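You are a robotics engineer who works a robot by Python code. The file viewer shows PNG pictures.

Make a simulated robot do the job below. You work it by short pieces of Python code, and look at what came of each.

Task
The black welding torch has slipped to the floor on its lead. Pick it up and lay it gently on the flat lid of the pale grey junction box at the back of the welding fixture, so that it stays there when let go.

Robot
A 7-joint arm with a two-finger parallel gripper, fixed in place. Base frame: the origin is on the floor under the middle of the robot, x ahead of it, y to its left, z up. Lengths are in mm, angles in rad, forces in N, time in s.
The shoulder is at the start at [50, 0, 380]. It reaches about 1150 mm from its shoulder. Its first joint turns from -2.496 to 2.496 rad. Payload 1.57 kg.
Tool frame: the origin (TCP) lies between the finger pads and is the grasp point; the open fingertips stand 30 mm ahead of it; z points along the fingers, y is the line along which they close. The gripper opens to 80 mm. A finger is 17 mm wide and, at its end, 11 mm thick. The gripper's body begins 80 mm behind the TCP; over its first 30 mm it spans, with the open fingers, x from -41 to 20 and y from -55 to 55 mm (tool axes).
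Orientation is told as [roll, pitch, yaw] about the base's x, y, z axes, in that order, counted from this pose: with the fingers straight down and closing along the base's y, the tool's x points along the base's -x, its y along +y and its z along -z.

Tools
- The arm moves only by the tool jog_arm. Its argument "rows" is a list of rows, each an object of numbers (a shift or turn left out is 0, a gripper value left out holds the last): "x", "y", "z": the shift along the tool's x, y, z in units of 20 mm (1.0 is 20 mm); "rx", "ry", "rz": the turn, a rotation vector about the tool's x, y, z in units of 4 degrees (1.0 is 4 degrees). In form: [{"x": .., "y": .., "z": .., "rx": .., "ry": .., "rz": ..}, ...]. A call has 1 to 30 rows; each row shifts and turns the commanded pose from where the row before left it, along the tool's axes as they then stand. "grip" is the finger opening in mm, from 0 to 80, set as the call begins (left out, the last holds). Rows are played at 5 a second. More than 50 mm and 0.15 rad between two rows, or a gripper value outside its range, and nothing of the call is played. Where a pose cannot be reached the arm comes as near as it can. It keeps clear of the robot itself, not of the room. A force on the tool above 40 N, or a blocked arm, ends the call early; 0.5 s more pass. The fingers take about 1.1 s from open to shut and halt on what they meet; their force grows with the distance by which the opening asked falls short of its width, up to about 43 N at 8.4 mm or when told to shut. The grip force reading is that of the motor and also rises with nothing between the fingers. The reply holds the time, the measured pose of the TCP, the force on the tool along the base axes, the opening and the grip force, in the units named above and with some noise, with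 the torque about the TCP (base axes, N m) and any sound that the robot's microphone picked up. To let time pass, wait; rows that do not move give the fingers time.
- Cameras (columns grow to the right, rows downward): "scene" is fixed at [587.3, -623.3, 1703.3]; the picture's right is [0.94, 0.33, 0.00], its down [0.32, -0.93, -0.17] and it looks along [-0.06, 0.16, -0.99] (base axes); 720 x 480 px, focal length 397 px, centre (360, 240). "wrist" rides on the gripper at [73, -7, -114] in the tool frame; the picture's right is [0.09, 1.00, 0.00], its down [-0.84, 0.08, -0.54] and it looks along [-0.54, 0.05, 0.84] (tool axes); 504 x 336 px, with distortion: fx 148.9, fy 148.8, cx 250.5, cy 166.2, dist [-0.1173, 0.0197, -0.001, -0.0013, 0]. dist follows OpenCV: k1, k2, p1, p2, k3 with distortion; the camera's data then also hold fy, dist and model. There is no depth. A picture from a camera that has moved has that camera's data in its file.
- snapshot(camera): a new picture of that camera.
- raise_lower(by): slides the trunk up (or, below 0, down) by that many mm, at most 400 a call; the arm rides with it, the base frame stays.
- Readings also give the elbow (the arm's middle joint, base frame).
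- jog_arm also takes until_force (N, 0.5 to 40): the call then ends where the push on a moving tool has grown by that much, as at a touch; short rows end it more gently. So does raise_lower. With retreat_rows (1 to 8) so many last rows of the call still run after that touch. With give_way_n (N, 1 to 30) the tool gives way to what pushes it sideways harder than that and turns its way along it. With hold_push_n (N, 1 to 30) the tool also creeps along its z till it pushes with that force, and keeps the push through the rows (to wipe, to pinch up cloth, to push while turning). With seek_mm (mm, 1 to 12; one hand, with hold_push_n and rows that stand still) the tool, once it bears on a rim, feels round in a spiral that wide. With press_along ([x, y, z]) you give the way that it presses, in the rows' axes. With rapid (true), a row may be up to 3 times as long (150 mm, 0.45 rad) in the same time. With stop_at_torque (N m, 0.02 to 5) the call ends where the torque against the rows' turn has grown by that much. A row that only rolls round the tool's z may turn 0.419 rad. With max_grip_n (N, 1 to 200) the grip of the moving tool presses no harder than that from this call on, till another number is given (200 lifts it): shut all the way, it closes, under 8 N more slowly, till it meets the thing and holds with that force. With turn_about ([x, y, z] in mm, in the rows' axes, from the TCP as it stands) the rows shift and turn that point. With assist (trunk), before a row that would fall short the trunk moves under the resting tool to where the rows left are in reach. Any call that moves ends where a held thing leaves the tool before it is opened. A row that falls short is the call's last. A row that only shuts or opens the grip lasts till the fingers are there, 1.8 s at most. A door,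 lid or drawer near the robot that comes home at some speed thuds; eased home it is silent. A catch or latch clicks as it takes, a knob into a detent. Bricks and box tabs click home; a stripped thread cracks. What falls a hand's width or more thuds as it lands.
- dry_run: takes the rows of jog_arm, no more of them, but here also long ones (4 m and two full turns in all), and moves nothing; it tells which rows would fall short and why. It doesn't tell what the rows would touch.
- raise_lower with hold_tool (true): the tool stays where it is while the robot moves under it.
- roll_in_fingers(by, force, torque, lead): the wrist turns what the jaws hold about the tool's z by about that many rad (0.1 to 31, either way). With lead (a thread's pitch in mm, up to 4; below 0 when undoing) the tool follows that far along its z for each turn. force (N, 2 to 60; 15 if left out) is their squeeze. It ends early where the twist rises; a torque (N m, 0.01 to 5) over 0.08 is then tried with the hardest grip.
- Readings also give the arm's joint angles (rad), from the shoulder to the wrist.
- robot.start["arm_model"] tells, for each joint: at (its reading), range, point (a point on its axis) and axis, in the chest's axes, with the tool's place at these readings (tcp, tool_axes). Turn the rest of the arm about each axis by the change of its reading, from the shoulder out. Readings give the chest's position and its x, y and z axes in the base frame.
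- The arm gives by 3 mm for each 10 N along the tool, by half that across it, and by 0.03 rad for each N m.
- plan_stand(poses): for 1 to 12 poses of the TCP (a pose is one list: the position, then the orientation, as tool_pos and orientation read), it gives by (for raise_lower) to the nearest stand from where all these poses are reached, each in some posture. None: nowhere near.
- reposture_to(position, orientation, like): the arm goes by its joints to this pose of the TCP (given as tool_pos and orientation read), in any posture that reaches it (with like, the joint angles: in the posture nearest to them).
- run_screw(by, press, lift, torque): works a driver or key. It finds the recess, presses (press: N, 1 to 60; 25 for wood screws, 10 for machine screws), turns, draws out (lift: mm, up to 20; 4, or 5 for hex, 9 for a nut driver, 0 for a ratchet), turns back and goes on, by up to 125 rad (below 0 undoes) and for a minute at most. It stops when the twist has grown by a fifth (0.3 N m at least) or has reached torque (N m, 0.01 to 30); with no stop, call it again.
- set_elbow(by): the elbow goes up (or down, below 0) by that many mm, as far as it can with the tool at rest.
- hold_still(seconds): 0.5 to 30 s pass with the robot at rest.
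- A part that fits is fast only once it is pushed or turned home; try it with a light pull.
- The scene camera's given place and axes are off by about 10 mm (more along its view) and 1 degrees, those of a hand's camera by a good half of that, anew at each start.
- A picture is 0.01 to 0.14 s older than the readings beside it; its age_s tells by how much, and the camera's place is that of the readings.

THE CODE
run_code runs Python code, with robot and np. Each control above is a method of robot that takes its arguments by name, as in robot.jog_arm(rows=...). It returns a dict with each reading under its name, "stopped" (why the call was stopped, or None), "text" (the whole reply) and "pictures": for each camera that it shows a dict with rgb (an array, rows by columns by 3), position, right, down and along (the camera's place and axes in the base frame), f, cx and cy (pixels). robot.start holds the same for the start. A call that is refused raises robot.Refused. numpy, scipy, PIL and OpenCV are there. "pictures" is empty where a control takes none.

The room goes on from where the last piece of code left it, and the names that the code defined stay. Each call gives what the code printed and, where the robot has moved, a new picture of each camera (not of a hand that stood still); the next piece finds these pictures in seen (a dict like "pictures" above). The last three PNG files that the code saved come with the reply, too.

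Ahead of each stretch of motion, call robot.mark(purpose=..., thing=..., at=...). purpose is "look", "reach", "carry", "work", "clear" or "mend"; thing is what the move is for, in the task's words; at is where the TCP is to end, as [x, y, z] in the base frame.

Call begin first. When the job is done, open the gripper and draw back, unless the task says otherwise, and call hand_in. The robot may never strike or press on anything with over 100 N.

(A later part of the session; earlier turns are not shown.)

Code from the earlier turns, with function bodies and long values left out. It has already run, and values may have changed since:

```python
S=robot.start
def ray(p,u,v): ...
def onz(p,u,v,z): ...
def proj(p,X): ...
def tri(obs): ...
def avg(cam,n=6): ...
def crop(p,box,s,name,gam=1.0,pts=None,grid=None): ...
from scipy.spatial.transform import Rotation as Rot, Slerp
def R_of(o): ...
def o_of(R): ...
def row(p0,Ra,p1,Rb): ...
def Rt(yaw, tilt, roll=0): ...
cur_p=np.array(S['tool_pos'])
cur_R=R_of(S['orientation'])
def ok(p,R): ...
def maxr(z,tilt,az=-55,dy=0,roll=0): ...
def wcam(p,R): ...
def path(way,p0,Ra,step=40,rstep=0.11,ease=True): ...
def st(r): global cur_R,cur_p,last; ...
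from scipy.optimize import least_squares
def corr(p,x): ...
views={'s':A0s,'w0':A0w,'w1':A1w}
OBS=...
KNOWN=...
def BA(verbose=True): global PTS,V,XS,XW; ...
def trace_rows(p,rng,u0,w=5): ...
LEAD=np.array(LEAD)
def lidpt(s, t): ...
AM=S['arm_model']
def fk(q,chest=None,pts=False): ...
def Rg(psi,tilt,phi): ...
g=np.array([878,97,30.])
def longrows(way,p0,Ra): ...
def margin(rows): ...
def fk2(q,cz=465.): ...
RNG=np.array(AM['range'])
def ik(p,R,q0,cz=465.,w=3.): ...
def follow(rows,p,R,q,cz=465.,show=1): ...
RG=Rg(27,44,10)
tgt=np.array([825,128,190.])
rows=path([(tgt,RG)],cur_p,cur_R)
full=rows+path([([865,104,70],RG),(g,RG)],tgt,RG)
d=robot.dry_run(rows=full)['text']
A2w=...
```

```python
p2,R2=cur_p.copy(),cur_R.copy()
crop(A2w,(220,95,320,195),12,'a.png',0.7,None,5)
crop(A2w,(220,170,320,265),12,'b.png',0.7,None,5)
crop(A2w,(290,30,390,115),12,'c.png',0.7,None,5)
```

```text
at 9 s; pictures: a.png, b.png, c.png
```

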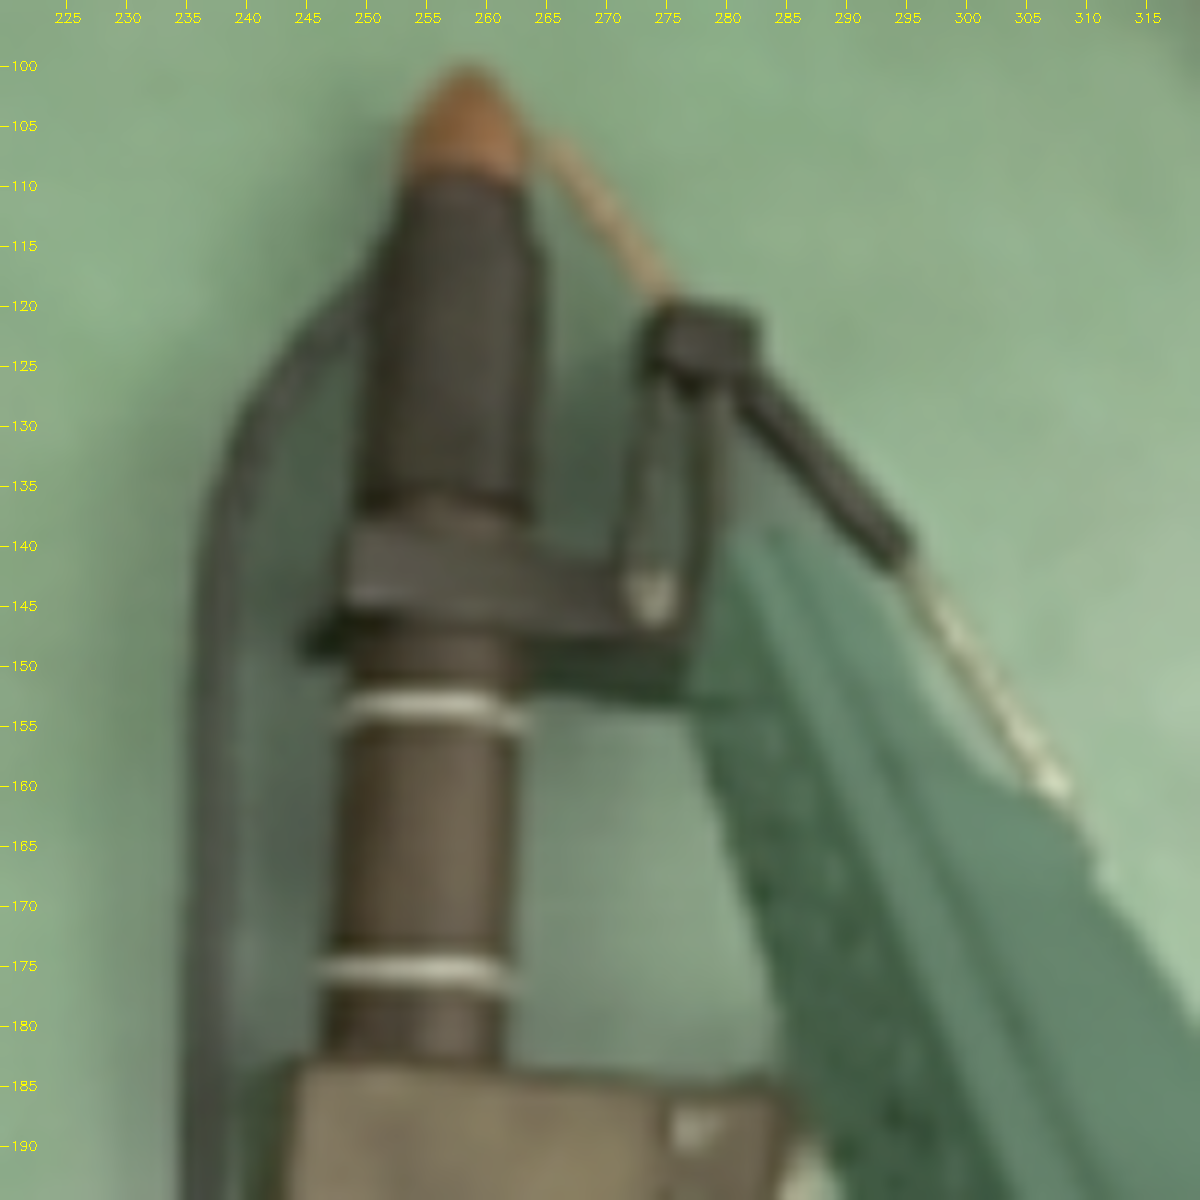

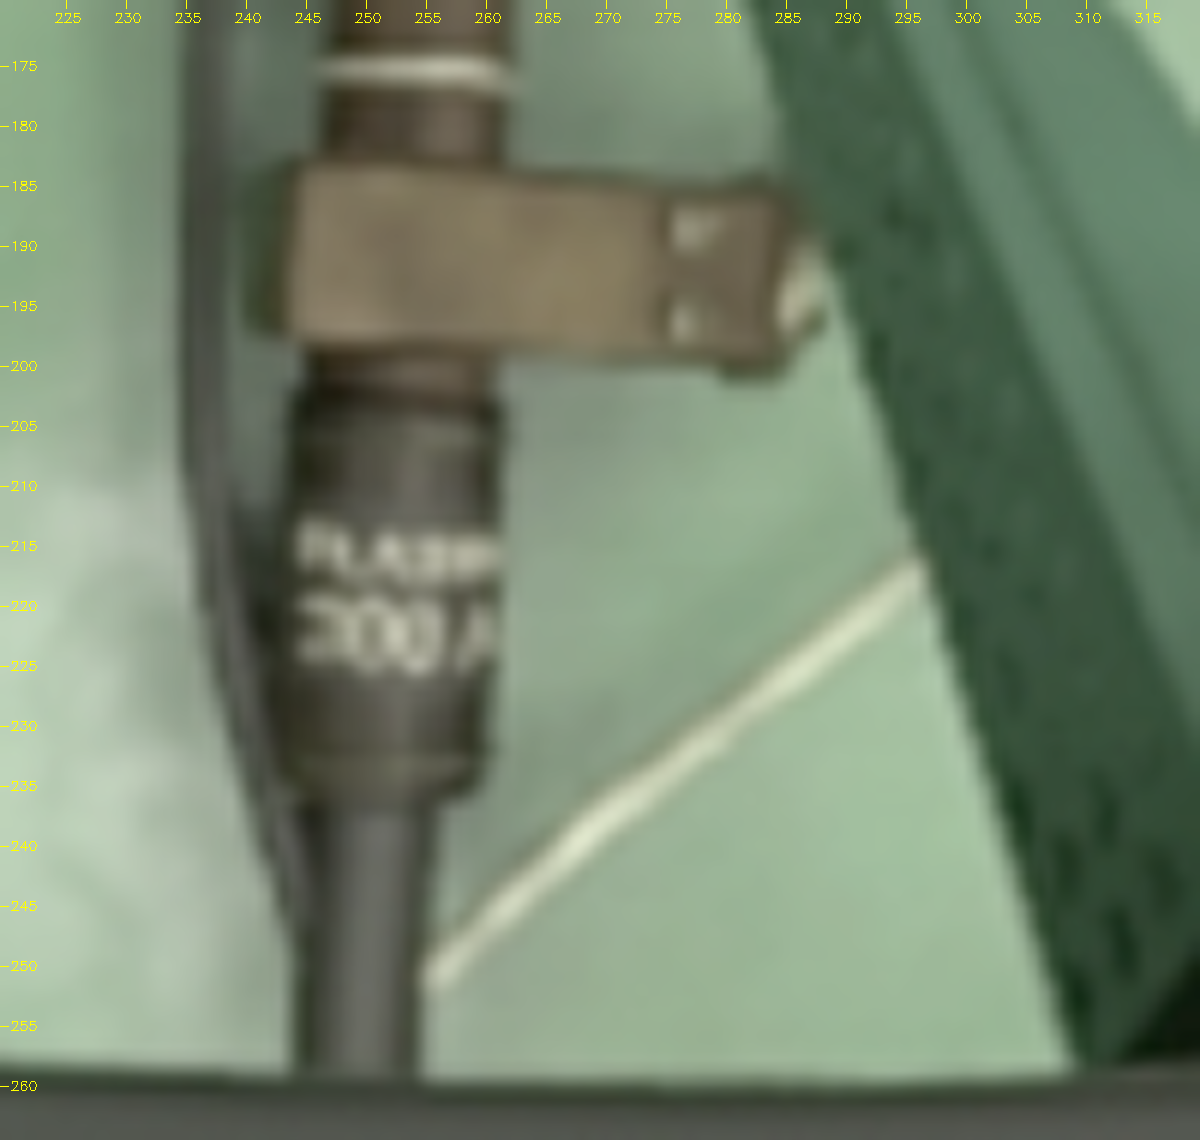

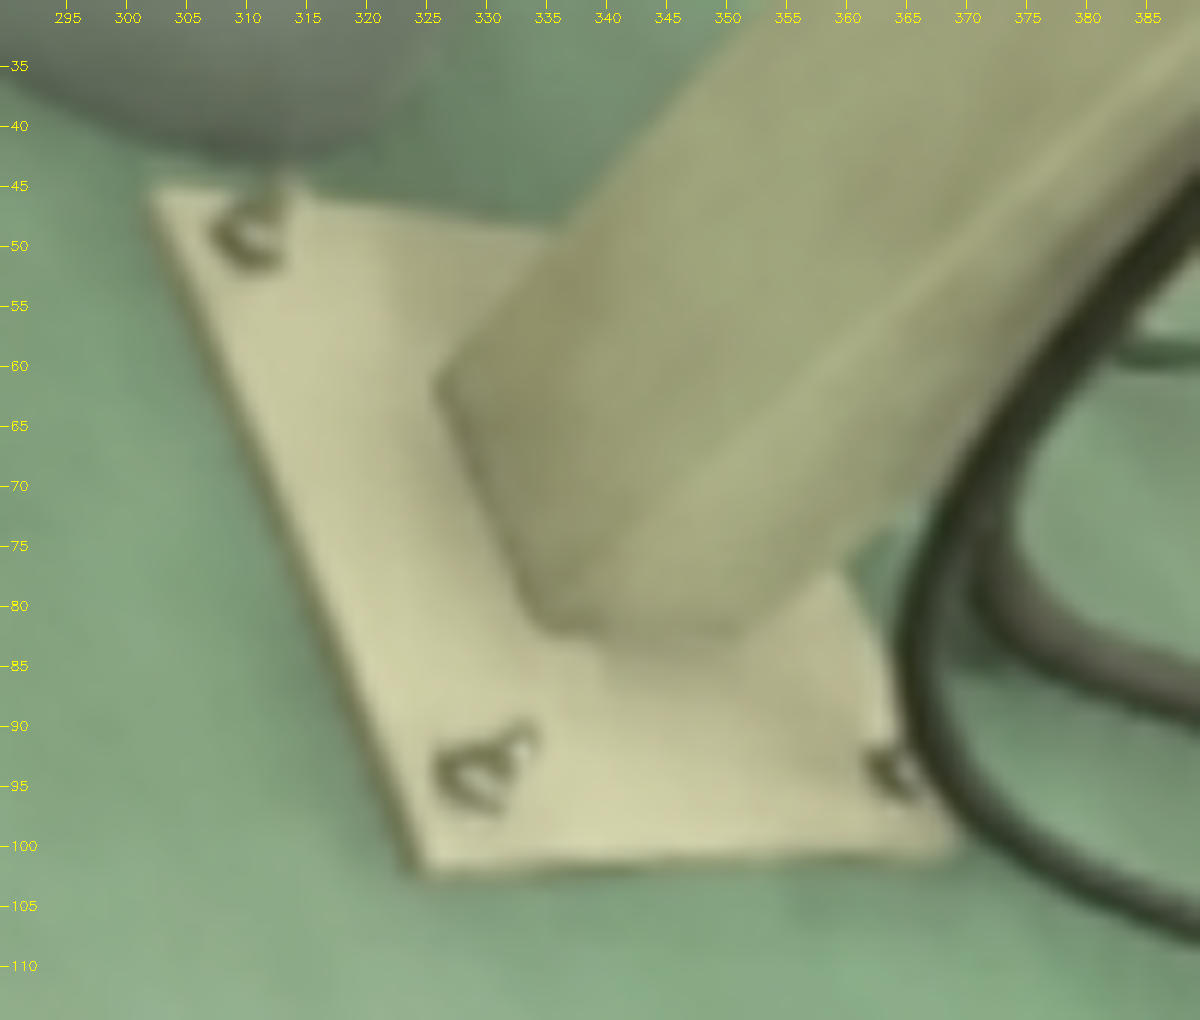

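```python
views['w2']=A2w
OBS['plateA']['w2']=(324.7,102);OBS['plateB']['w2']=(302,45);OBS['boltA']['w2']=(329.5,94);OBS['boltB']['w2']=(310.5,49)
OBS['guide']['w2']=(294.5,141);OBS['bolt2']['w2']=(273.8,144.3)
OBS['plateC']={'s':(551,245.5),'w2':(369.5,100.7)}
OBS['blkbolt1']={'s':(467.8,176.7),'w2':(277,188.5)}
OBS['blkbolt2']={'s':(464.5,176.8),'w1':(319,21),'w2':(276.5,196.5)}
OBS['knob']['w2']=(286,194)
OBS['tip']={'s':(506.5,163.7),'w1':(381,10),'w2':(258.5,100.3),'w0':(260.7,183.3)}
OBS['head']={'s':(498.7,174.7),'w1':(358,24.5),'w2':(278,123)}
KNOWN+= [(p2+R2@np.array([0,33.5,30]),'s',(482.7,152)),(p2+R2@np.array([0,-33.5,30]),'s',(478.5,137.7))]
BA()
W=V['w2']
for z in (18,22):
    print('z',z)
    for n,(a,b) in dict(ring2=((248,154.5),(263,154.5)),mid=((247.3,165),(262.4,165)),ring1=((246.6,176),(261.8,176)),hose=((235.2,165),(239.5,165)),rearb=((244.2,255),(255,255)),grip=((243.3,210),(261.5,210)),front=((249.7,125),(264.8,125))).items():
        A,B=onz(W,*a,z),onz(W,*b,z); print(n,(A+B)/2,'w',np.linalg.norm(A-B).round(1))
for n,(u,v) in dict(blkFL=(244,182.7),blkFR=(285,185),blkRL=(243,198.3),br2RL=(247.8,145.3),br2FL=(248.3,138)).items(): print(n,onz(W,u,v,42))
print('br2 bottom',onz(W,244.5,149.7,3),onz(W,276,154,3),'blk bottom',onz(W,240.3,197,1))
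print('hose',tri([(W,237.3,165),(V['s'],475,159.7)]),tri([(W,237.8,145),(V['s'],484,158.2)]),tri([(W,236.5,190),(V['s'],463.5,162)]))
```

```text
cost 17.0209866829352 scene [ 2.1 -0.1 -3. ] [-0.68, -0.11, 0.67] wrist [ 0.8  3.  16.8] [-0.52, 0.44, 0.43]
beamA [ 406.5 -329.4  283.4] {'s': 0.2, 'w0': 0.2, 'w1': 0.0}
beamB [ 465.1 -383.1  287.4] {'s': 0.3, 'w0': 0.0, 'w1': 0.4}
dark [ 635.7 -355.4  302.6] {'s': 0.0, 'w0': 0.2, 'w1': 0.2}
footA [ 284.2 -433.2   18.9] {'w0': 0.3, 'w1': 0.2}
footB [ 366.1 -353.6   12.6] {'w0': 0.1, 'w1': 0.1}
footC [ 435.2 -425.8   12.5] {'s': 0.2, 'w0': 0.3, 'w1': 0.2}
plateA [1143.7   13.2    7.8] {'s': 0.1, 'w0': 0.0, 'w1': 1.0, 'w2': 0.6}
plateB [1285.9  156.     8.7] {'s': 0.3, 'w1': 0.5, 'w2': 0.3}
boltA [1172.3   14.3   14.7] {'s': 0.2, 'w0': 0.1, 'w1': 0.3, 'w2': 0.2}
boltB [1285.5  128.3   14.1] {'s': 0.1, 'w1': 0.1, 'w2': 0.2}
lidB [ 557.6 -491.6  747.6] {'s': 0.0, 'w1': 0.0}
lidC [ 771.1 -702.4  748.5] {'s': 0.0, 'w1': 0.1}
strutend [947.4  -8.3  19.6] {'s': 0.0, 'w0': 0.0, 'w1': 0.0}
knob [854.5  16.7  34.6] {'s': 0.4, 'w0': 0.3, 'w1': 0.2, 'w2': 0.3}
guide [973.9  46.8  20.1] {'s': 0.0, 'w1': 0.1, 'w2': 0.1}
bolt2 [926.6  88.2  41.1] {'s': 0.4, 'w1': 0.3, 'w2': 0.2}
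plateC [1285.  -129.7    9.1] {'s': 0.2, 'w2': 0.2}
blkbolt1 [853.4  40.9  41.1] {'s': 0.4, 'w2': 0.1}
blkbolt2 [839.5  35.5  44.4] {'s': 0.4, 'w1': 0.4, 'w2': 0.4}
tip [1009.7  165.7   15.9] {'s': 1.1, 'w1': 0.5, 'w2': 0.7, 'w0': 0.0}
head [985.4 101.3  21.7] {'s': 0.2, 'w1': 1.0, 'w2': 0.6}
[[-0.1, 0.0], [0.2, 0.4], [0.1, -0.5], [-0.4, -0.3], [-0.4, -0.2], [-0.2, -0.0]]
z 18
ring2 [895.6 106.8  18. ] w 32.2
mid [875.8  96.9  18. ] w 31.9
ring1 [855.6  86.8  18. ] w 31.6
hose [856.2 127.2  18. ] w 8.6
rearb [720.2  18.1  18. ] w 21.2
grip [796.3  56.3  18. ] w 36.5
front [954.9 136.5  18. ] w 34.3
z 22
ring2 [894.1 107.3  22. ] w 31.7
mid [874.6  97.5  22. ] w 31.4
ring1 [854.7  87.5  22. ] w 31.2
hose [855.2 127.4  22. ] w 8.5
rearb [721.1  19.8  22. ] w 20.9
grip [796.2  57.4  22. ] w 36.0
front [952.5 136.5  22. ] w 33.8
blkFL [829.4 101.3  42. ]
blkFR [867.3  30.   42. ]
blkRL [804.8  88.7  42. ]
br2RL [893.5 131.1  42. ]
br2FL [906.6 137.7  42. ]
br2 bottom [896.5 131.    3. ] [929.1  66.    3. ] blk bottom [806.8  87.2   1. ]
hose (array([859. , 128.6,  31.4]), [5.9, 5.9]) (array([896.3, 150. ,  22.8]), [6.3, 6.3]) (array([816.2, 104.4,  30.4]), [3.8, 3.8])
at 9 s; pictures: none, as the robot has not moved
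```

```python
PSI=26.75; TILT=44; PHI=7
u_=np.array([np.cos(np.radians(PSI)),np.sin(np.radians(PSI)),0]); M=np.array([875.2,97.2,20.])
RG=Rg(PSI,TILT,PHI); upr=np.cross(RG[:,1],u_); upr*=np.sign(upr[2]); print(RG[:,1],upr)
e=12; G=M+5*u_-(30-e)*RG[:,2]+0.7*RG[:,1]; print(G)
H=G+50*upr-12*u_
rows=path([(H,RG)],cur_p,cur_R,step=35)
full=rows+path([(G,RG)],H,RG,step=12)
d=robot.dry_run(rows=full)['text']; print(len(full),d)
q,P=follow(full,cur_p,cur_R,last['joint angles'],464,2)
if 'every' in d:
    robot.mark(purpose='reach',thing='black welding torch',at=G.tolist())
    r=robot.jog_arm(rows=rows,grip=39); st(r); print('aim',H,o_of(RG).round(3).tolist())
    A3w=avg('wrist');A3s=avg('scene'); p3,R3=cur_p.copy(),cur_R.copy()
    W=corr(A3w,XW)
    pts=[proj(W,M+a*u_+b*RG[:,1]) for a in (-39,0,32) for b in (-16,16)]+[proj(W,p3+R3@np.array([x,y,30])) for x in(-8.5,8.5) for y in (-19.5,19.5)]
    crop(A3w,(190,80,320,230),8,'a.png',0.7,pts,5)
    crop(A3s,(380,90,560,230),8,'b.png',0.7,None,10)
```

```text
[ 0.4 -0.9  0.1] [-0.1  0.1  1. ]
[868.1  94.6  32.9]
13 every row is in reach
0 [827. 126. 184.] [-0.89, 0.46, 0.59, 0.21, 1.07, 0.1, 1.3] err 0.0 lead 139
2 [839. 112. 138.] [-0.83, 0.53, 0.53, 0.18, 1.25, 0.13, 1.3] err 0.0 lead 113
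4 [852.  98.  92.] [-0.73, 0.58, 0.46, 0.15, 1.37, 0.16, 1.33] err 0.0 lead 86
6 [856.  95.  79.] [-0.7, 0.6, 0.44, 0.15, 1.4, 0.16, 1.34] err 0.0 lead 80
8 [860.  95.  63.] [-0.66, 0.61, 0.4, 0.13, 1.42, 0.16, 1.36] err 0.0 lead 76
10 [865.  95.  43.] [-0.61, 0.63, 0.36, 0.12, 1.44, 0.15, 1.38] err 0.0 lead 72
12 [868.  95.  33.] [-0.57, 0.64, 0.34, 0.11, 1.44, 0.15, 1.4] err 0.0 lead 70
time: 11.1
tool_pos: [854.4, 94.5, 80.2]
orientation: [0.176, 0.763, -2.549]
contact_force: [-0.5, 0.1, -0.7]
moment: [-0.03, 0.0, -0.01]
gripper_width: 39.1
gripper_force: 0.0
joint angles: [-0.714, 0.595, 0.445, 0.148, 1.426, 0.159, 1.302]
elbow: [514.1, 76.1, 421.8]
joints allow a turn about the tool's z of: [2.967, -4.538]
trunk travel left (down, up): [-100.0, 110.0]
chest position: [2.2, 1.3, 466.5]
chest axes: [[1.0, 0.0, -0.0031], [0.0, 1.0, -0.0017], [0.0031, 0.0017, 1.0]]
aim [854.6  94.7  82.6] [0.169, 0.761, -2.558]
at 11 s; pictures: scene, wrist, a.png, b.png
```

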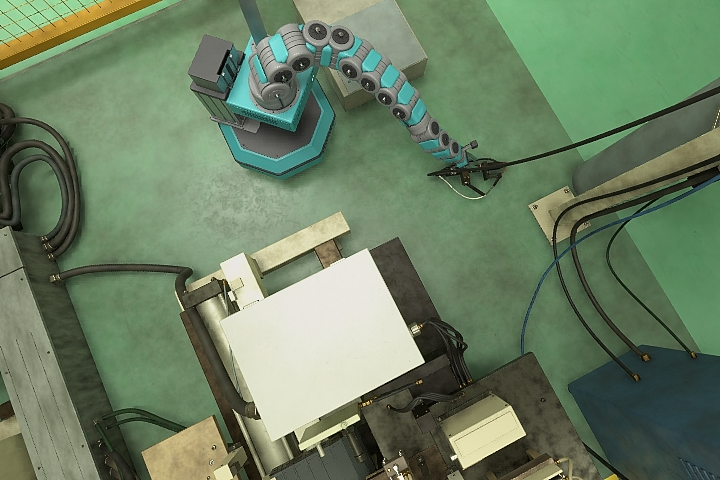

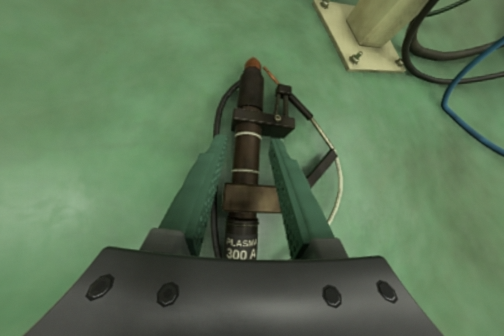

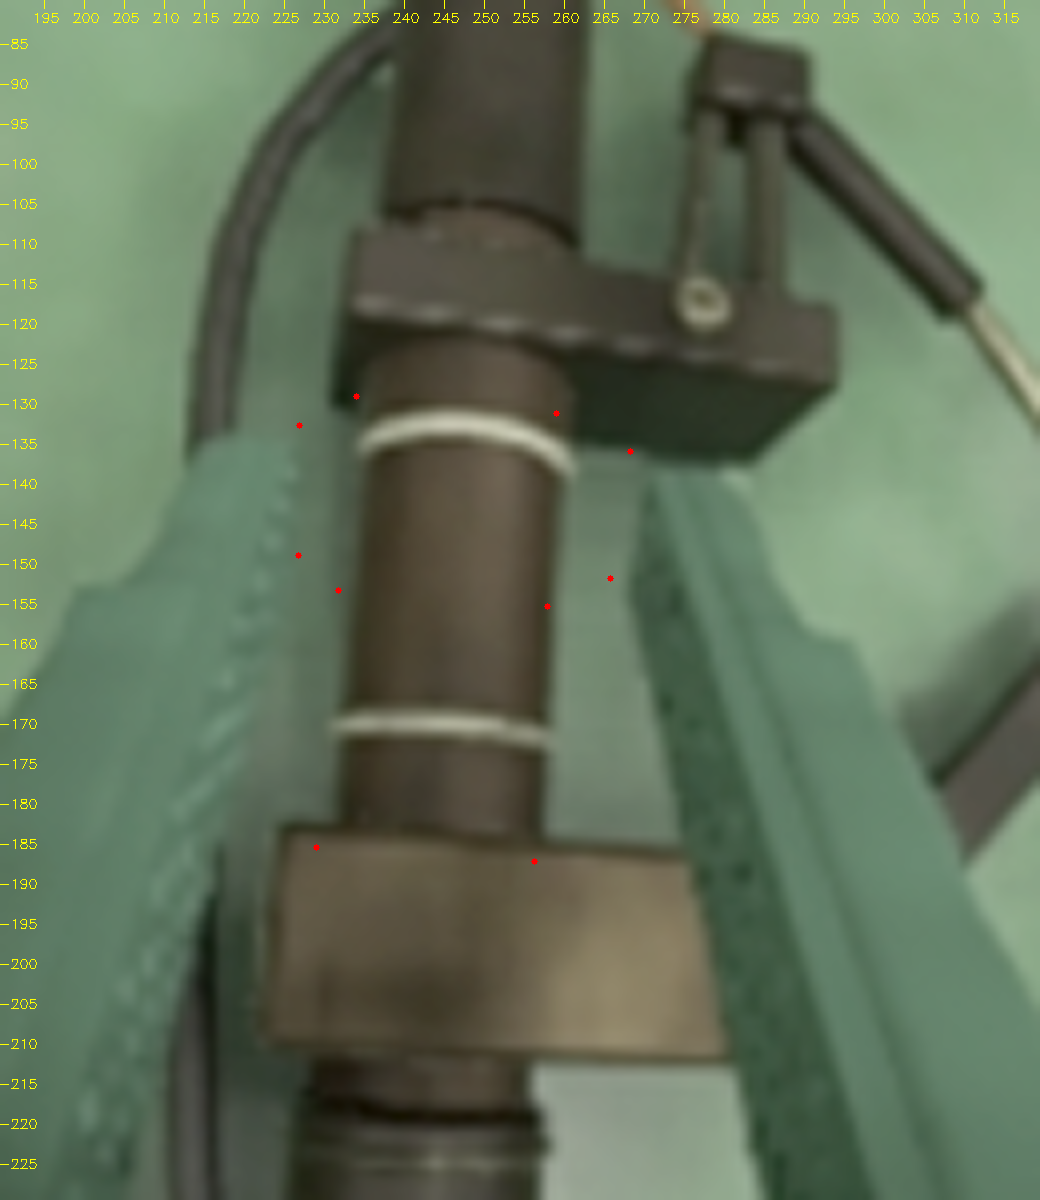

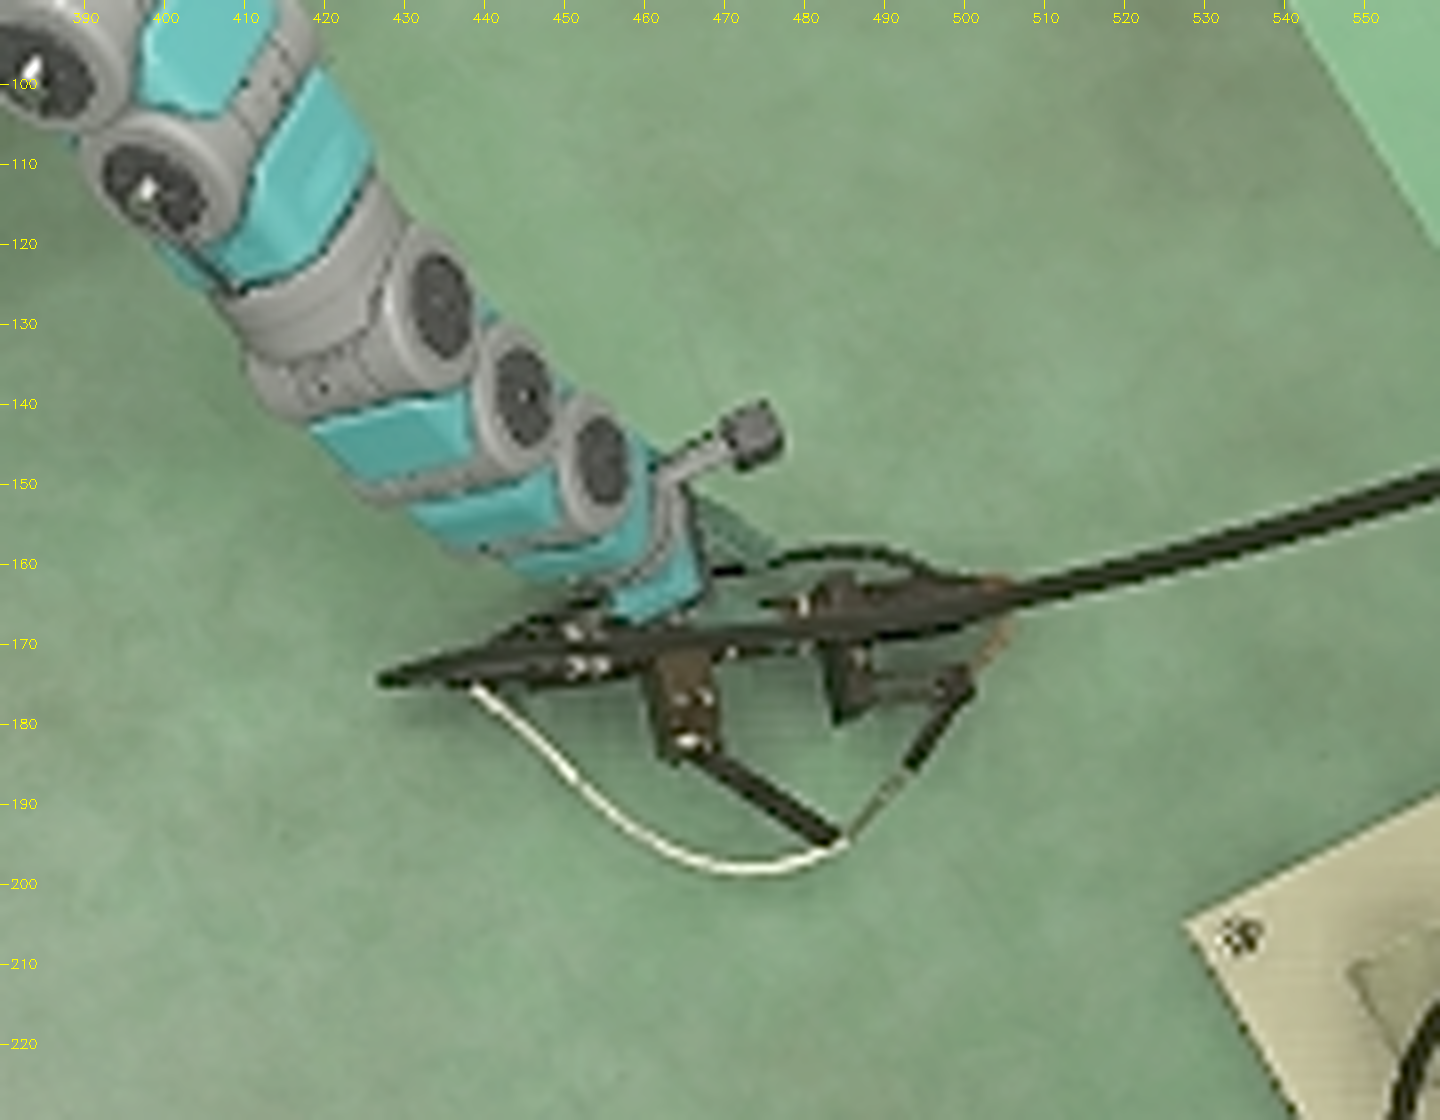

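```python
crop(A3w,(220,45,350,190),8,'a.png',0.7,None,5)
crop(A3w,(305,0,420,85),10,'b.png',0.7,None,5)
views['w3']=A3w
OBS['bolt2']['w3']=(277.4,117.3);OBS['guide']['w3']=(310,117.7);OBS['head']['w3']=(283.5,90)
OBS['br2RL']={'w2':(247.8,145.3),'w3':(233.3,117.5)}
OBS['blkFL']={'w2':(244,182.7),'w3':(224.3,182.7)}
OBS['blkRL']={'w2':(243,198.3),'w3':(223,210.3)}
OBS['r2L']={'w2':(247.8,154),'w3':(234.3,135.3)}
OBS['r2R']={'w2':(263.3,154.7),'w3':(261.3,138.3)}
OBS['r1L']={'w2':(246.2,175.3),'w3':(231.3,170.2)}
OBS['r1R']={'w2':(262.2,176.5),'w3':(258.5,172.2)}
OBS['br2bot']={'w2':(244.5,149.7),'w3':(231,130.3)}
BA()
```

```text
cost 20.18214032542903 scene [ 2.1 -1.  -2.4] [-0.71, -0.11, 0.67] wrist [ 0.2  3.7 17.4] [-0.48, 0.47, 0.43]
beamA [ 406.9 -329.3  284.3] {'s': 0.2, 'w0': 0.2, 'w1': 0.0}
beamB [ 465.5 -382.9  288.2] {'s': 0.4, 'w0': 0.1, 'w1': 0.3}
dark [ 635.8 -355.3  303.3] {'s': 0.0, 'w0': 0.2, 'w1': 0.2}
footA [ 284.7 -432.9   20.2] {'w0': 0.3, 'w1': 0.2}
footB [ 366.5 -353.3   14. ] {'w0': 0.2, 'w1': 0.1}
footC [ 435.5 -425.7   13.4] {'s': 0.2, 'w0': 0.3, 'w1': 0.2}
plateA [1143.4   13.     8.4] {'s': 0.1, 'w0': 0.1, 'w1': 1.0, 'w2': 0.6}
plateB [1285.6  155.7    9.5] {'s': 0.2, 'w1': 0.5, 'w2': 0.3}
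boltA [1172.    14.1   15.4] {'s': 0.2, 'w0': 0.1, 'w1': 0.3, 'w2': 0.2}
boltB [1285.2  128.    14.9] {'s': 0.1, 'w1': 0.2, 'w2': 0.2}
lidB [ 557.6 -491.1  747.6] {'s': 0.0, 'w1': 0.1}
lidC [ 771.1 -701.8  748.4] {'s': 0.0, 'w1': 0.1}
strutend [947.2  -8.6  20.2] {'s': 0.0, 'w0': 0.0, 'w1': 0.0}
knob [854.6  16.4  34.8] {'s': 0.4, 'w0': 0.3, 'w1': 0.2, 'w2': 0.3}
guide [973.8  46.2  20. ] {'s': 0.2, 'w1': 0.2, 'w2': 0.1, 'w3': 0.2}
bolt2 [926.2  88.5  42.7] {'s': 0.4, 'w1': 0.5, 'w2': 0.3, 'w3': 0.2}
plateC [1284.6 -129.8   10.1] {'s': 0.2, 'w2': 0.2}
blkbolt1 [853.5  40.8  41.5] {'s': 0.3, 'w2': 0.1}
blkbolt2 [839.6  35.2  44.6] {'s': 0.3, 'w1': 0.4, 'w2': 0.4}
tip [1009.6  165.4   16.4] {'s': 1.1, 'w1': 0.5, 'w2': 0.8, 'w0': 0.1}
head [985.1 100.4  23.2] {'s': 0.2, 'w1': 1.3, 'w2': 0.2, 'w3': 0.2}
br2RL [894.2 130.2  43.9] {'w2': 0.7, 'w3': 0.3}
blkFL [829.9 100.7  40.5] {'w2': 0.0, 'w3': 0.0}
blkRL [805.5  87.1  35.3] {'w2': 0.0, 'w3': 0.0}
r2L [885.5 121.   23.5] {'w2': 0.0, 'w3': 0.0}
r2R [909.3  90.6   7. ] {'w2': 0.0, 'w3': 0.0}
r1L [847.6 101.7  21.6] {'w2': 0.0, 'w3': 0.0}
r1R [861.8  73.6  25.6] {'w2': 0.0, 'w3': 0.0}
br2bot [895.7 130.6   6.4] {'w2': 0.0, 'w3': 0.0}
[[-0.1, 0.0], [0.2, 0.4], [0.0, -0.5], [-0.4, -0.3], [-0.4, -0.2], [-0.2, -0.0]]
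at 11 s; pictures: a.png, b.png
```

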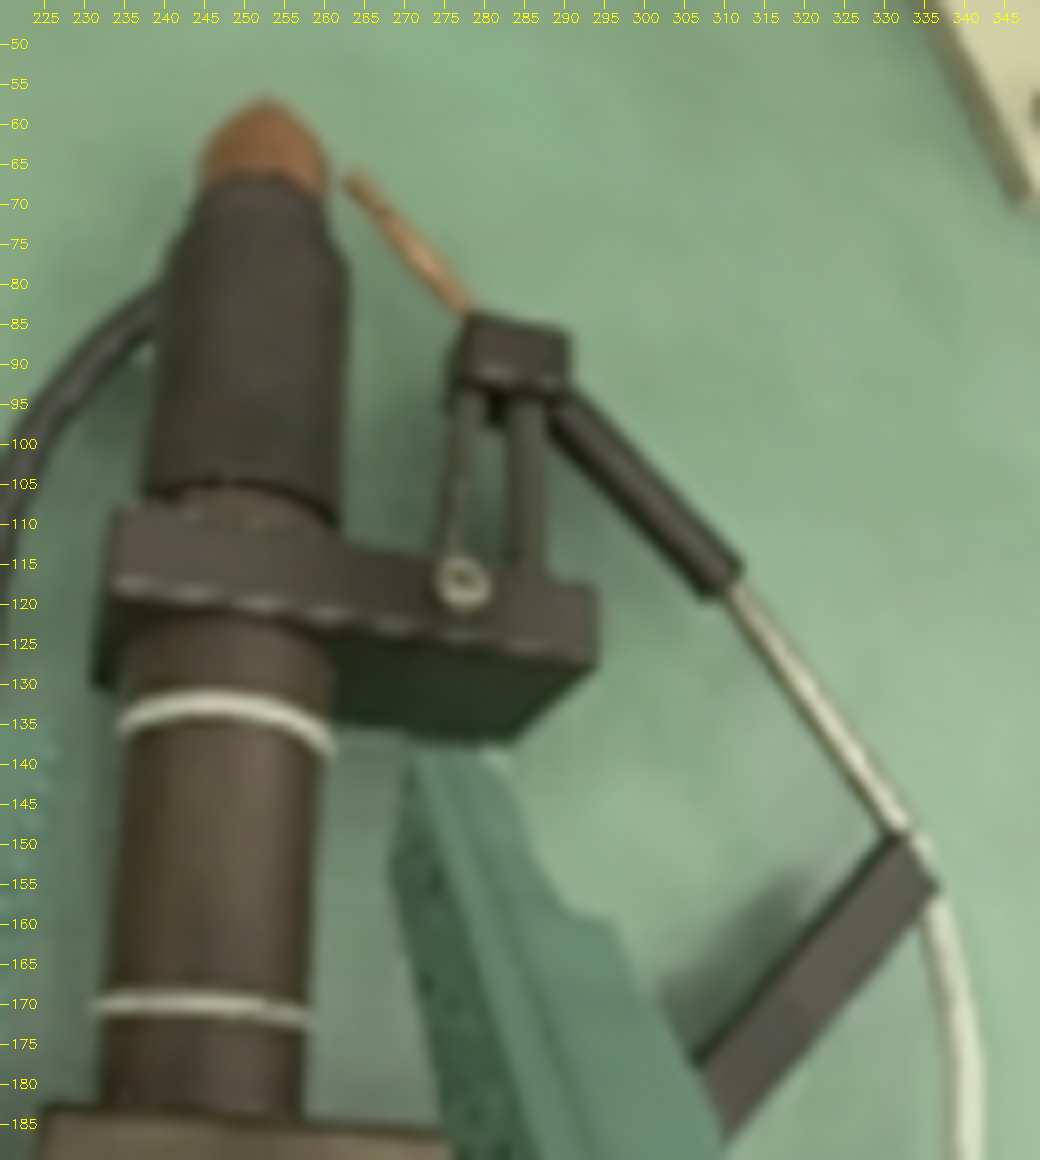

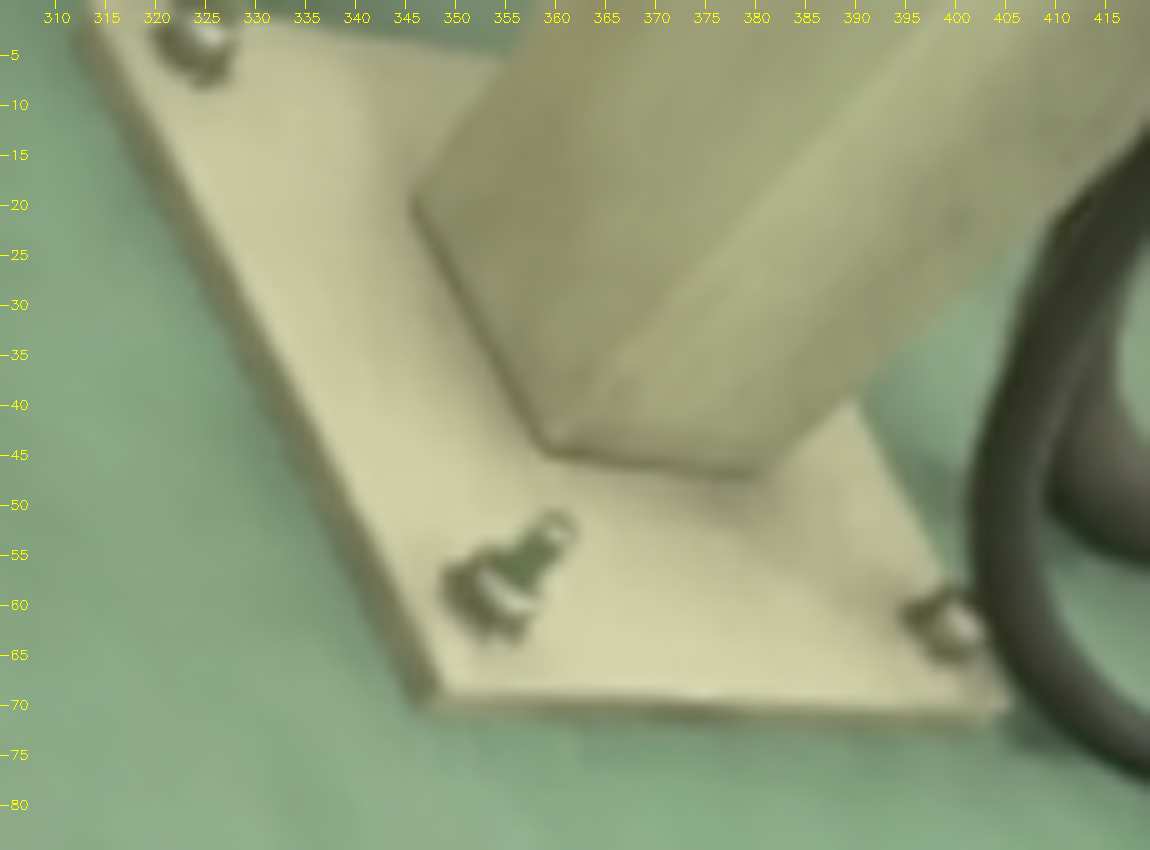

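```python
G2=G+1.0*RG[:,1]+[0,0,0.5]
rows=path([(G2,cur_R)],cur_p,cur_R,step=10)
d=robot.dry_run(rows=rows)['text']; print(len(rows),d,G2)
if 'every' in d:
    robot.mark(purpose='reach',thing='black welding torch',at=G2.tolist())
    r=robot.jog_arm(rows=rows,until_force=4); st(r)
    A4w=avg('wrist');A4s=avg('scene'); p4,R4=cur_p.copy(),cur_R.copy()
    crop(A4w,(170,50,340,260),6,'a.png',0.7,None,10)
    crop(A4s,(380,90,560,230),8,'b.png',0.7,None,10)
```

```text
7 every row is in reach [868.5  93.7  33.6]
time: 13.6
tool_pos: [867.3, 92.9, 35.3]
orientation: [0.168, 0.765, -2.556]
contact_force: [-0.5, 0.4, -0.1]
moment: [-0.05, -0.01, 0.02]
gripper_width: 39.1
gripper_force: 0.1
joint angles: [-0.464, 0.607, 0.279, 0.147, 1.574, 0.131, 1.182]
elbow: [534.7, 56.0, 388.9]
joints allow a turn about the tool's z of: [2.269, -4.363]
trunk travel left (down, up): [-100.0, 110.0]
chest position: [2.5, 0.3, 459.4]
chest axes: [[1.0, 0.0001, -0.0033], [-0.0001, 1.0, -0.0015], [0.0033, 0.0016, 1.0]]
at 14 s; pictures: scene, wrist, a.png, b.png
```

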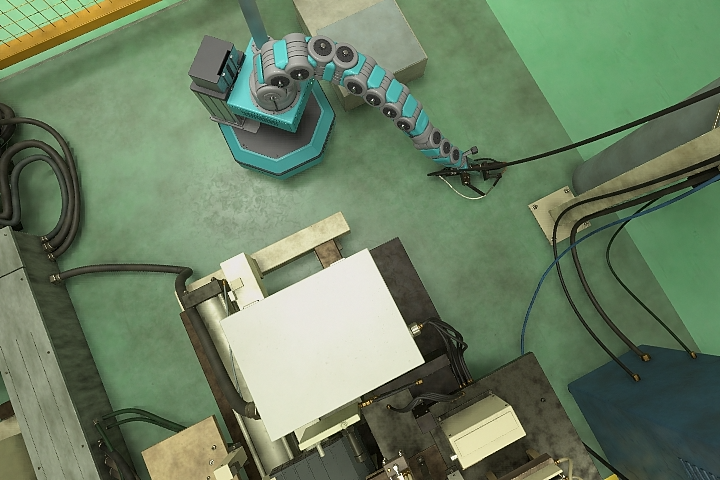

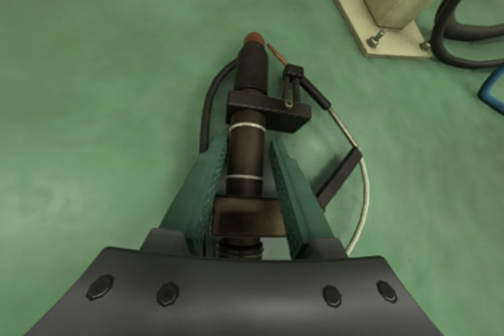

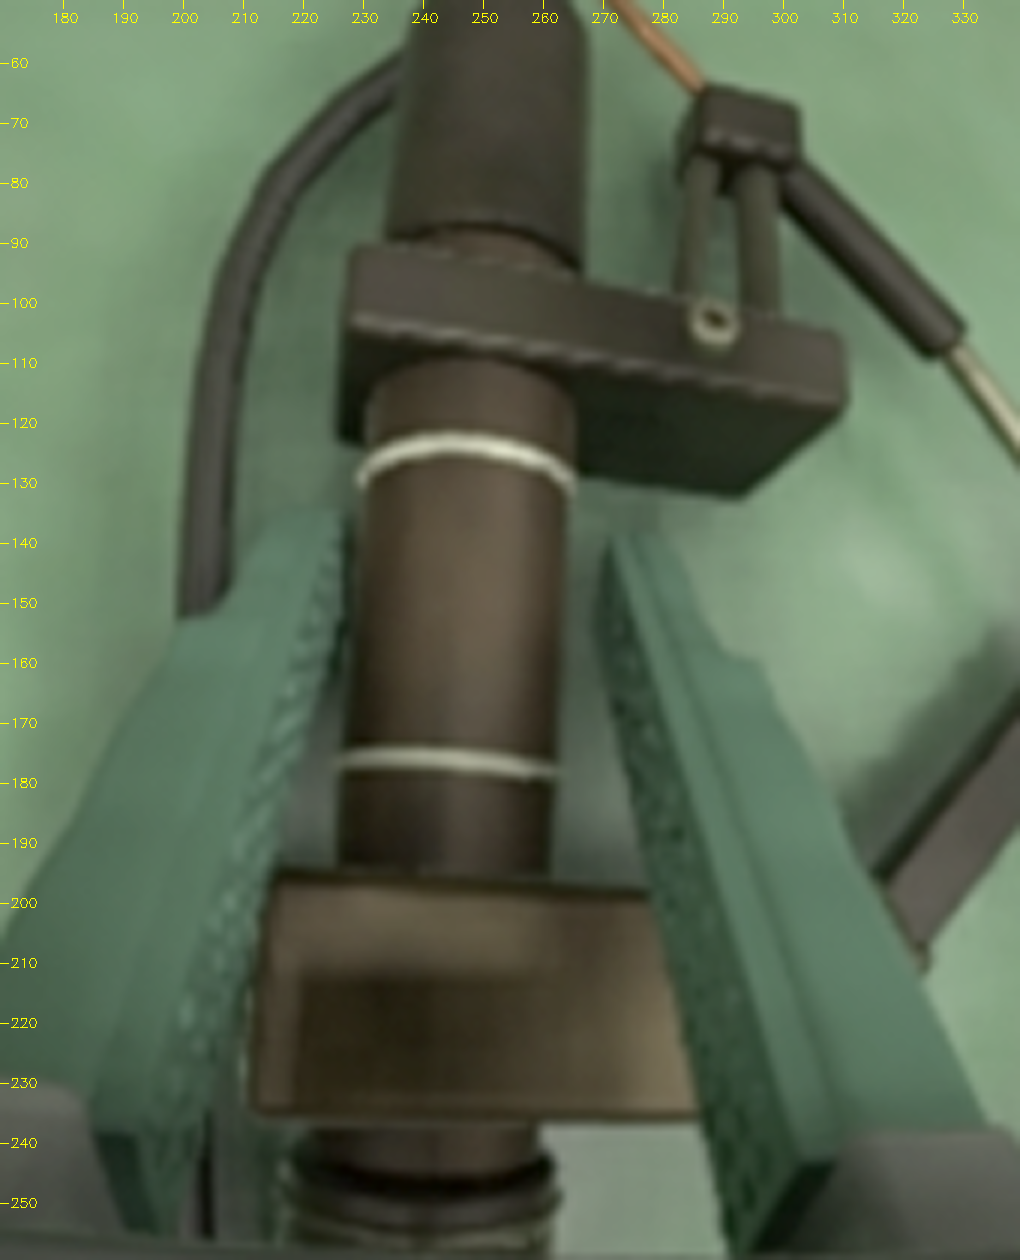

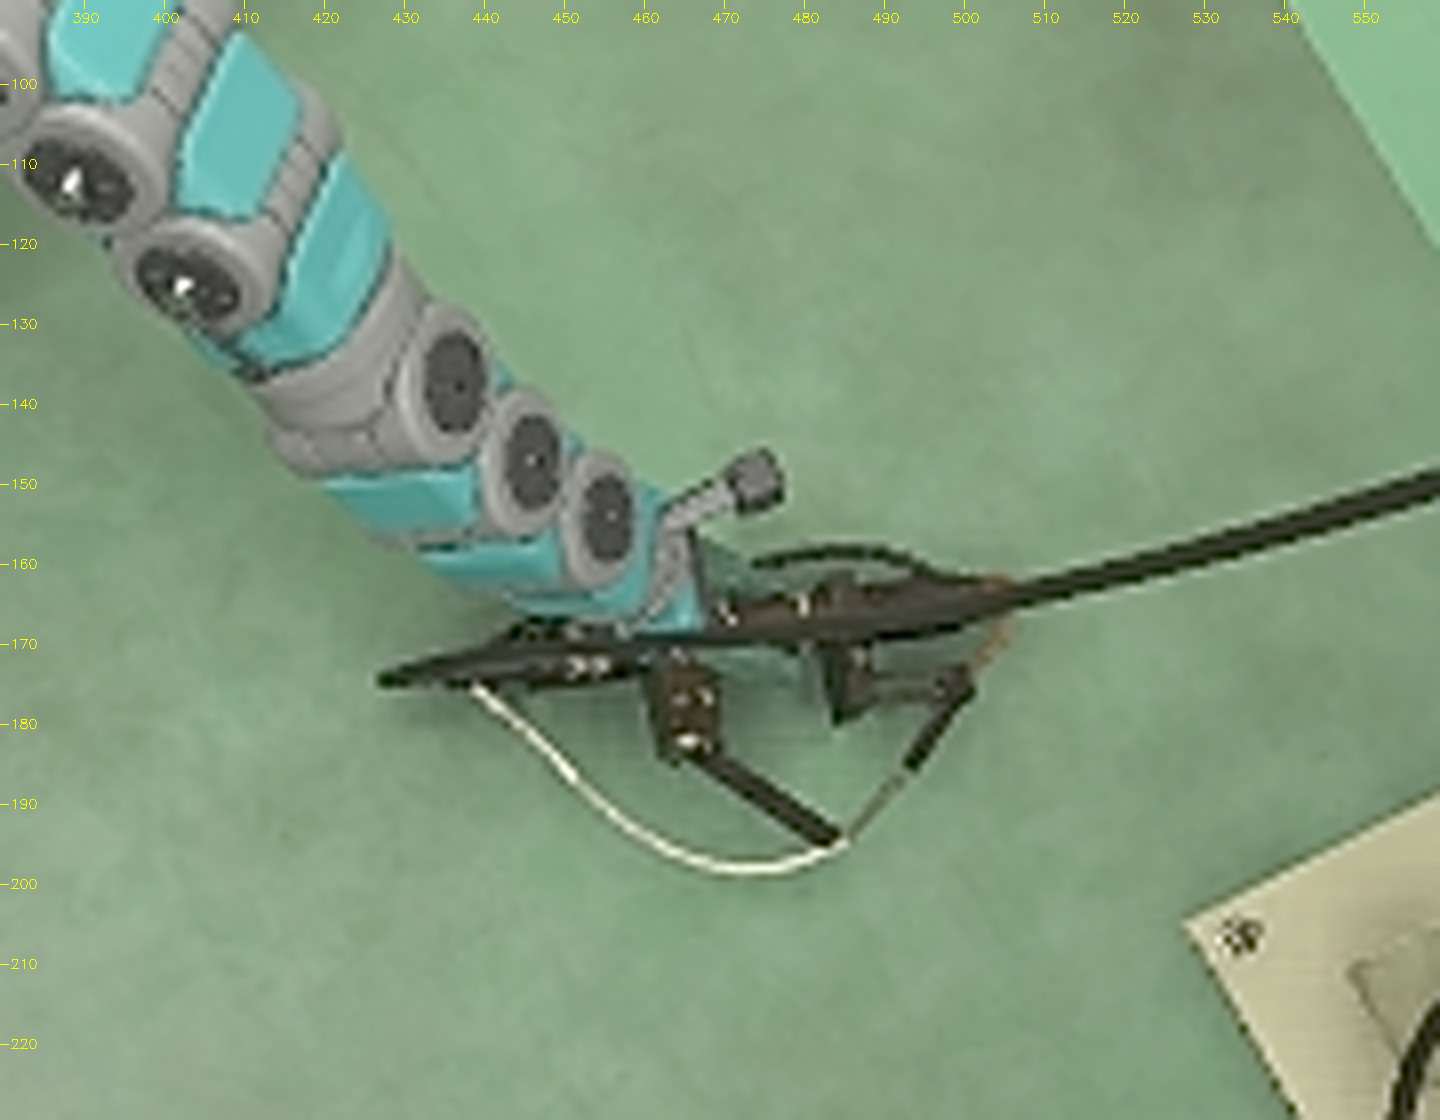

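```python
robot.mark(purpose='reach',thing='black welding torch',at=(cur_p+3*cur_R[:,2]).tolist())
r=robot.jog_arm(rows=[dict(z=0.15,y=-0.03)],until_force=4); st(r)
r=robot.jog_arm(rows=[{}],grip=0); st(r)
A5w=avg('wrist',3); p5,R5=cur_p.copy(),cur_R.copy()
crop(A5w,(170,20,380,260),5,'a.png',0.7,None,10)
```

```text
time: 14.3
tool_pos: [870.5, 93.7, 32.9]
orientation: [0.168, 0.765, -2.556]
contact_force: [-0.1, -0.2, 1.0]
moment: [0.03, 0.02, 0.02]
gripper_width: 39.1
gripper_force: 0.0
joint angles: [-0.447, 0.609, 0.265, 0.145, 1.567, 0.127, 1.194]
elbow: [533.7, 54.5, 385.3]
joints allow a turn about the tool's z of: [2.269, -4.538]
trunk travel left (down, up): [-95.0, 115.0]
chest position: [2.5, 0.3, 459.4]
chest axes: [[1.0, 0.0, -0.0033], [0.0, 1.0, -0.0015], [0.0033, 0.0015, 1.0]]
time: 15.0
tool_pos: [870.7, 94.1, 32.6]
orientation: [0.169, 0.765, -2.557]
contact_force: [-1.8, 1.3, 0.7]
mean force: [-0.06, 0.38, -0.11]
moment: [-0.01, 0.27, 0.01]
gripper_width: 31.1
gripper_force: 42.9
joint angles: [-0.442, 0.609, 0.262, 0.145, 1.564, 0.126, 1.196]
elbow: [539.3, 55.1, 388.4]
joints allow a turn about the tool's z of: [2.269, -4.538]
trunk travel left (down, up): [-95.0, 115.0]
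chest position: [2.5, 0.3, 459.4]
chest axes: [[1.0, 0.0001, -0.0033], [-0.0001, 1.0, -0.0015], [0.0033, 0.0015, 1.0]]
at 15 s; pictures: scene, wrist, a.png
```

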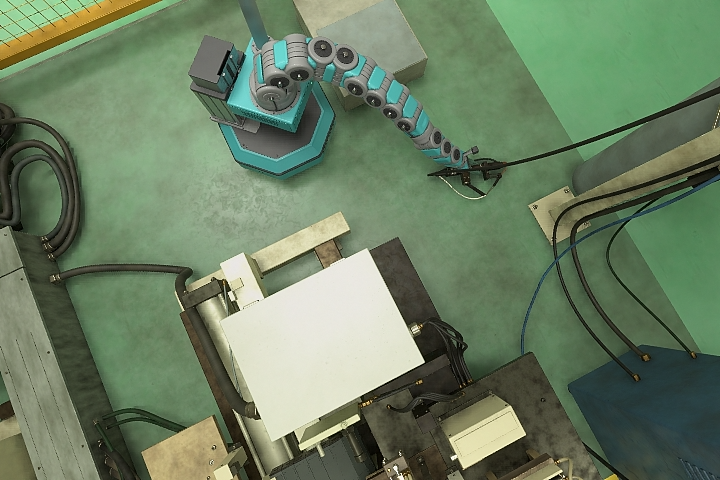

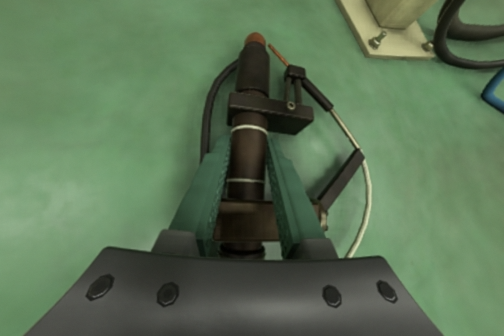

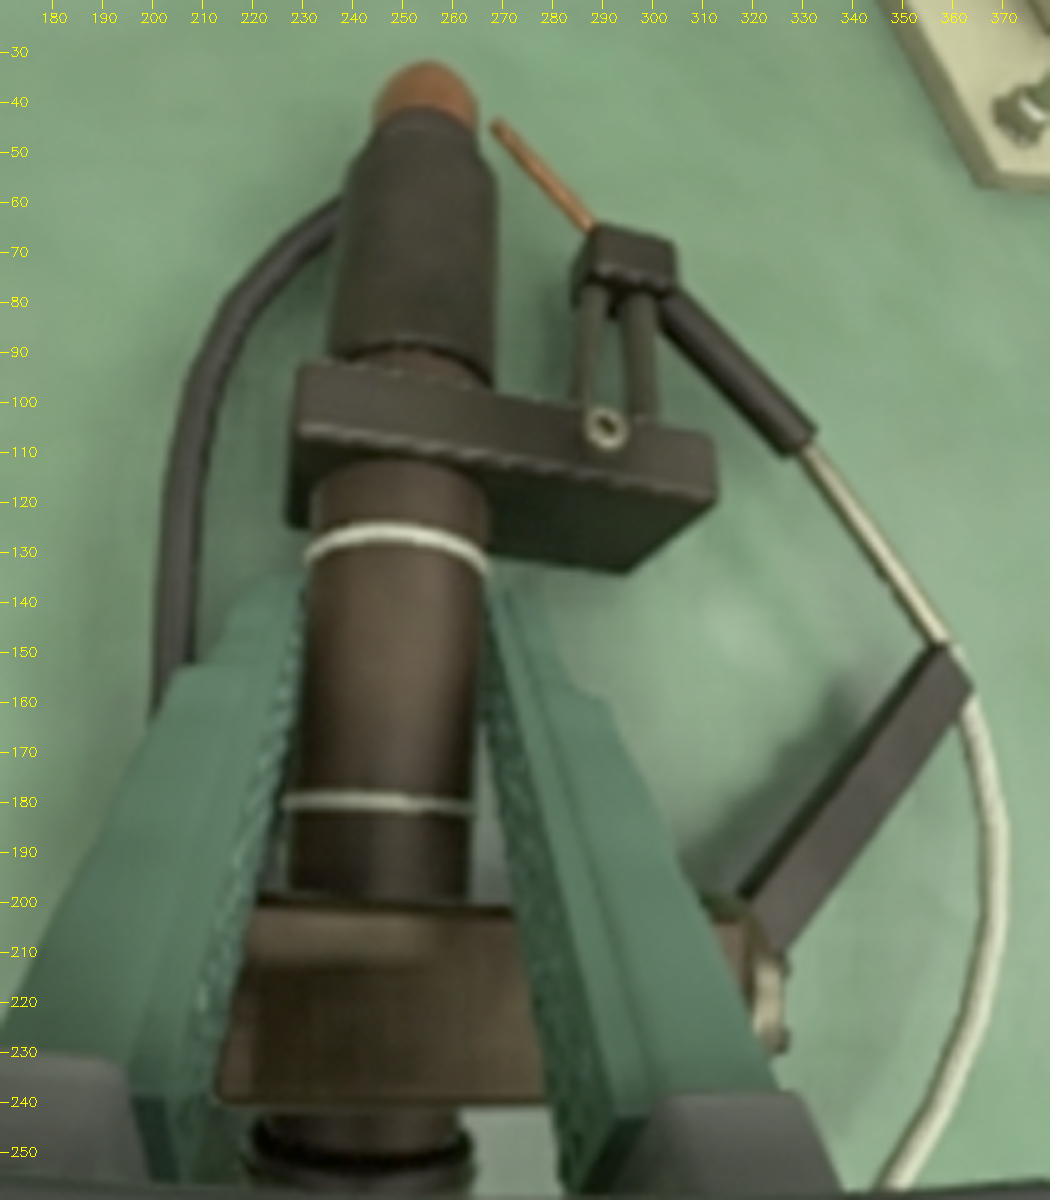

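```python
robot.mark(purpose='carry',thing='black welding torch',at=(cur_p+[0,0,110]).tolist())
r=robot.raise_lower(by=30); st(r)
A6w=avg('wrist',3); A6s=avg('scene',3)
crop(A6w,(170,20,380,260),5,'a.png',0.7,None,10)
```

```text
time: 16.1
tool_pos: [869.8, 93.6, 62.4]
orientation: [0.164, 0.767, -2.562]
contact_force: [0.6, -0.2, -8.7]
moment: [0.16, -0.04, 0.06]
gripper_width: 30.6
gripper_force: 42.9
joint angles: [-0.454, 0.607, 0.272, 0.145, 1.569, 0.131, 1.19]
elbow: [534.6, 56.2, 420.4]
trunk travel left (down, up): [-125.0, 85.0]
chest position: [1.8, 1.1, 487.7]
chest axes: [[1.0, -0.0001, -0.0046], [0.0001, 1.0, -0.0017], [0.0046, 0.0017, 1.0]]
at 17 s; pictures: scene, wrist, a.png
```

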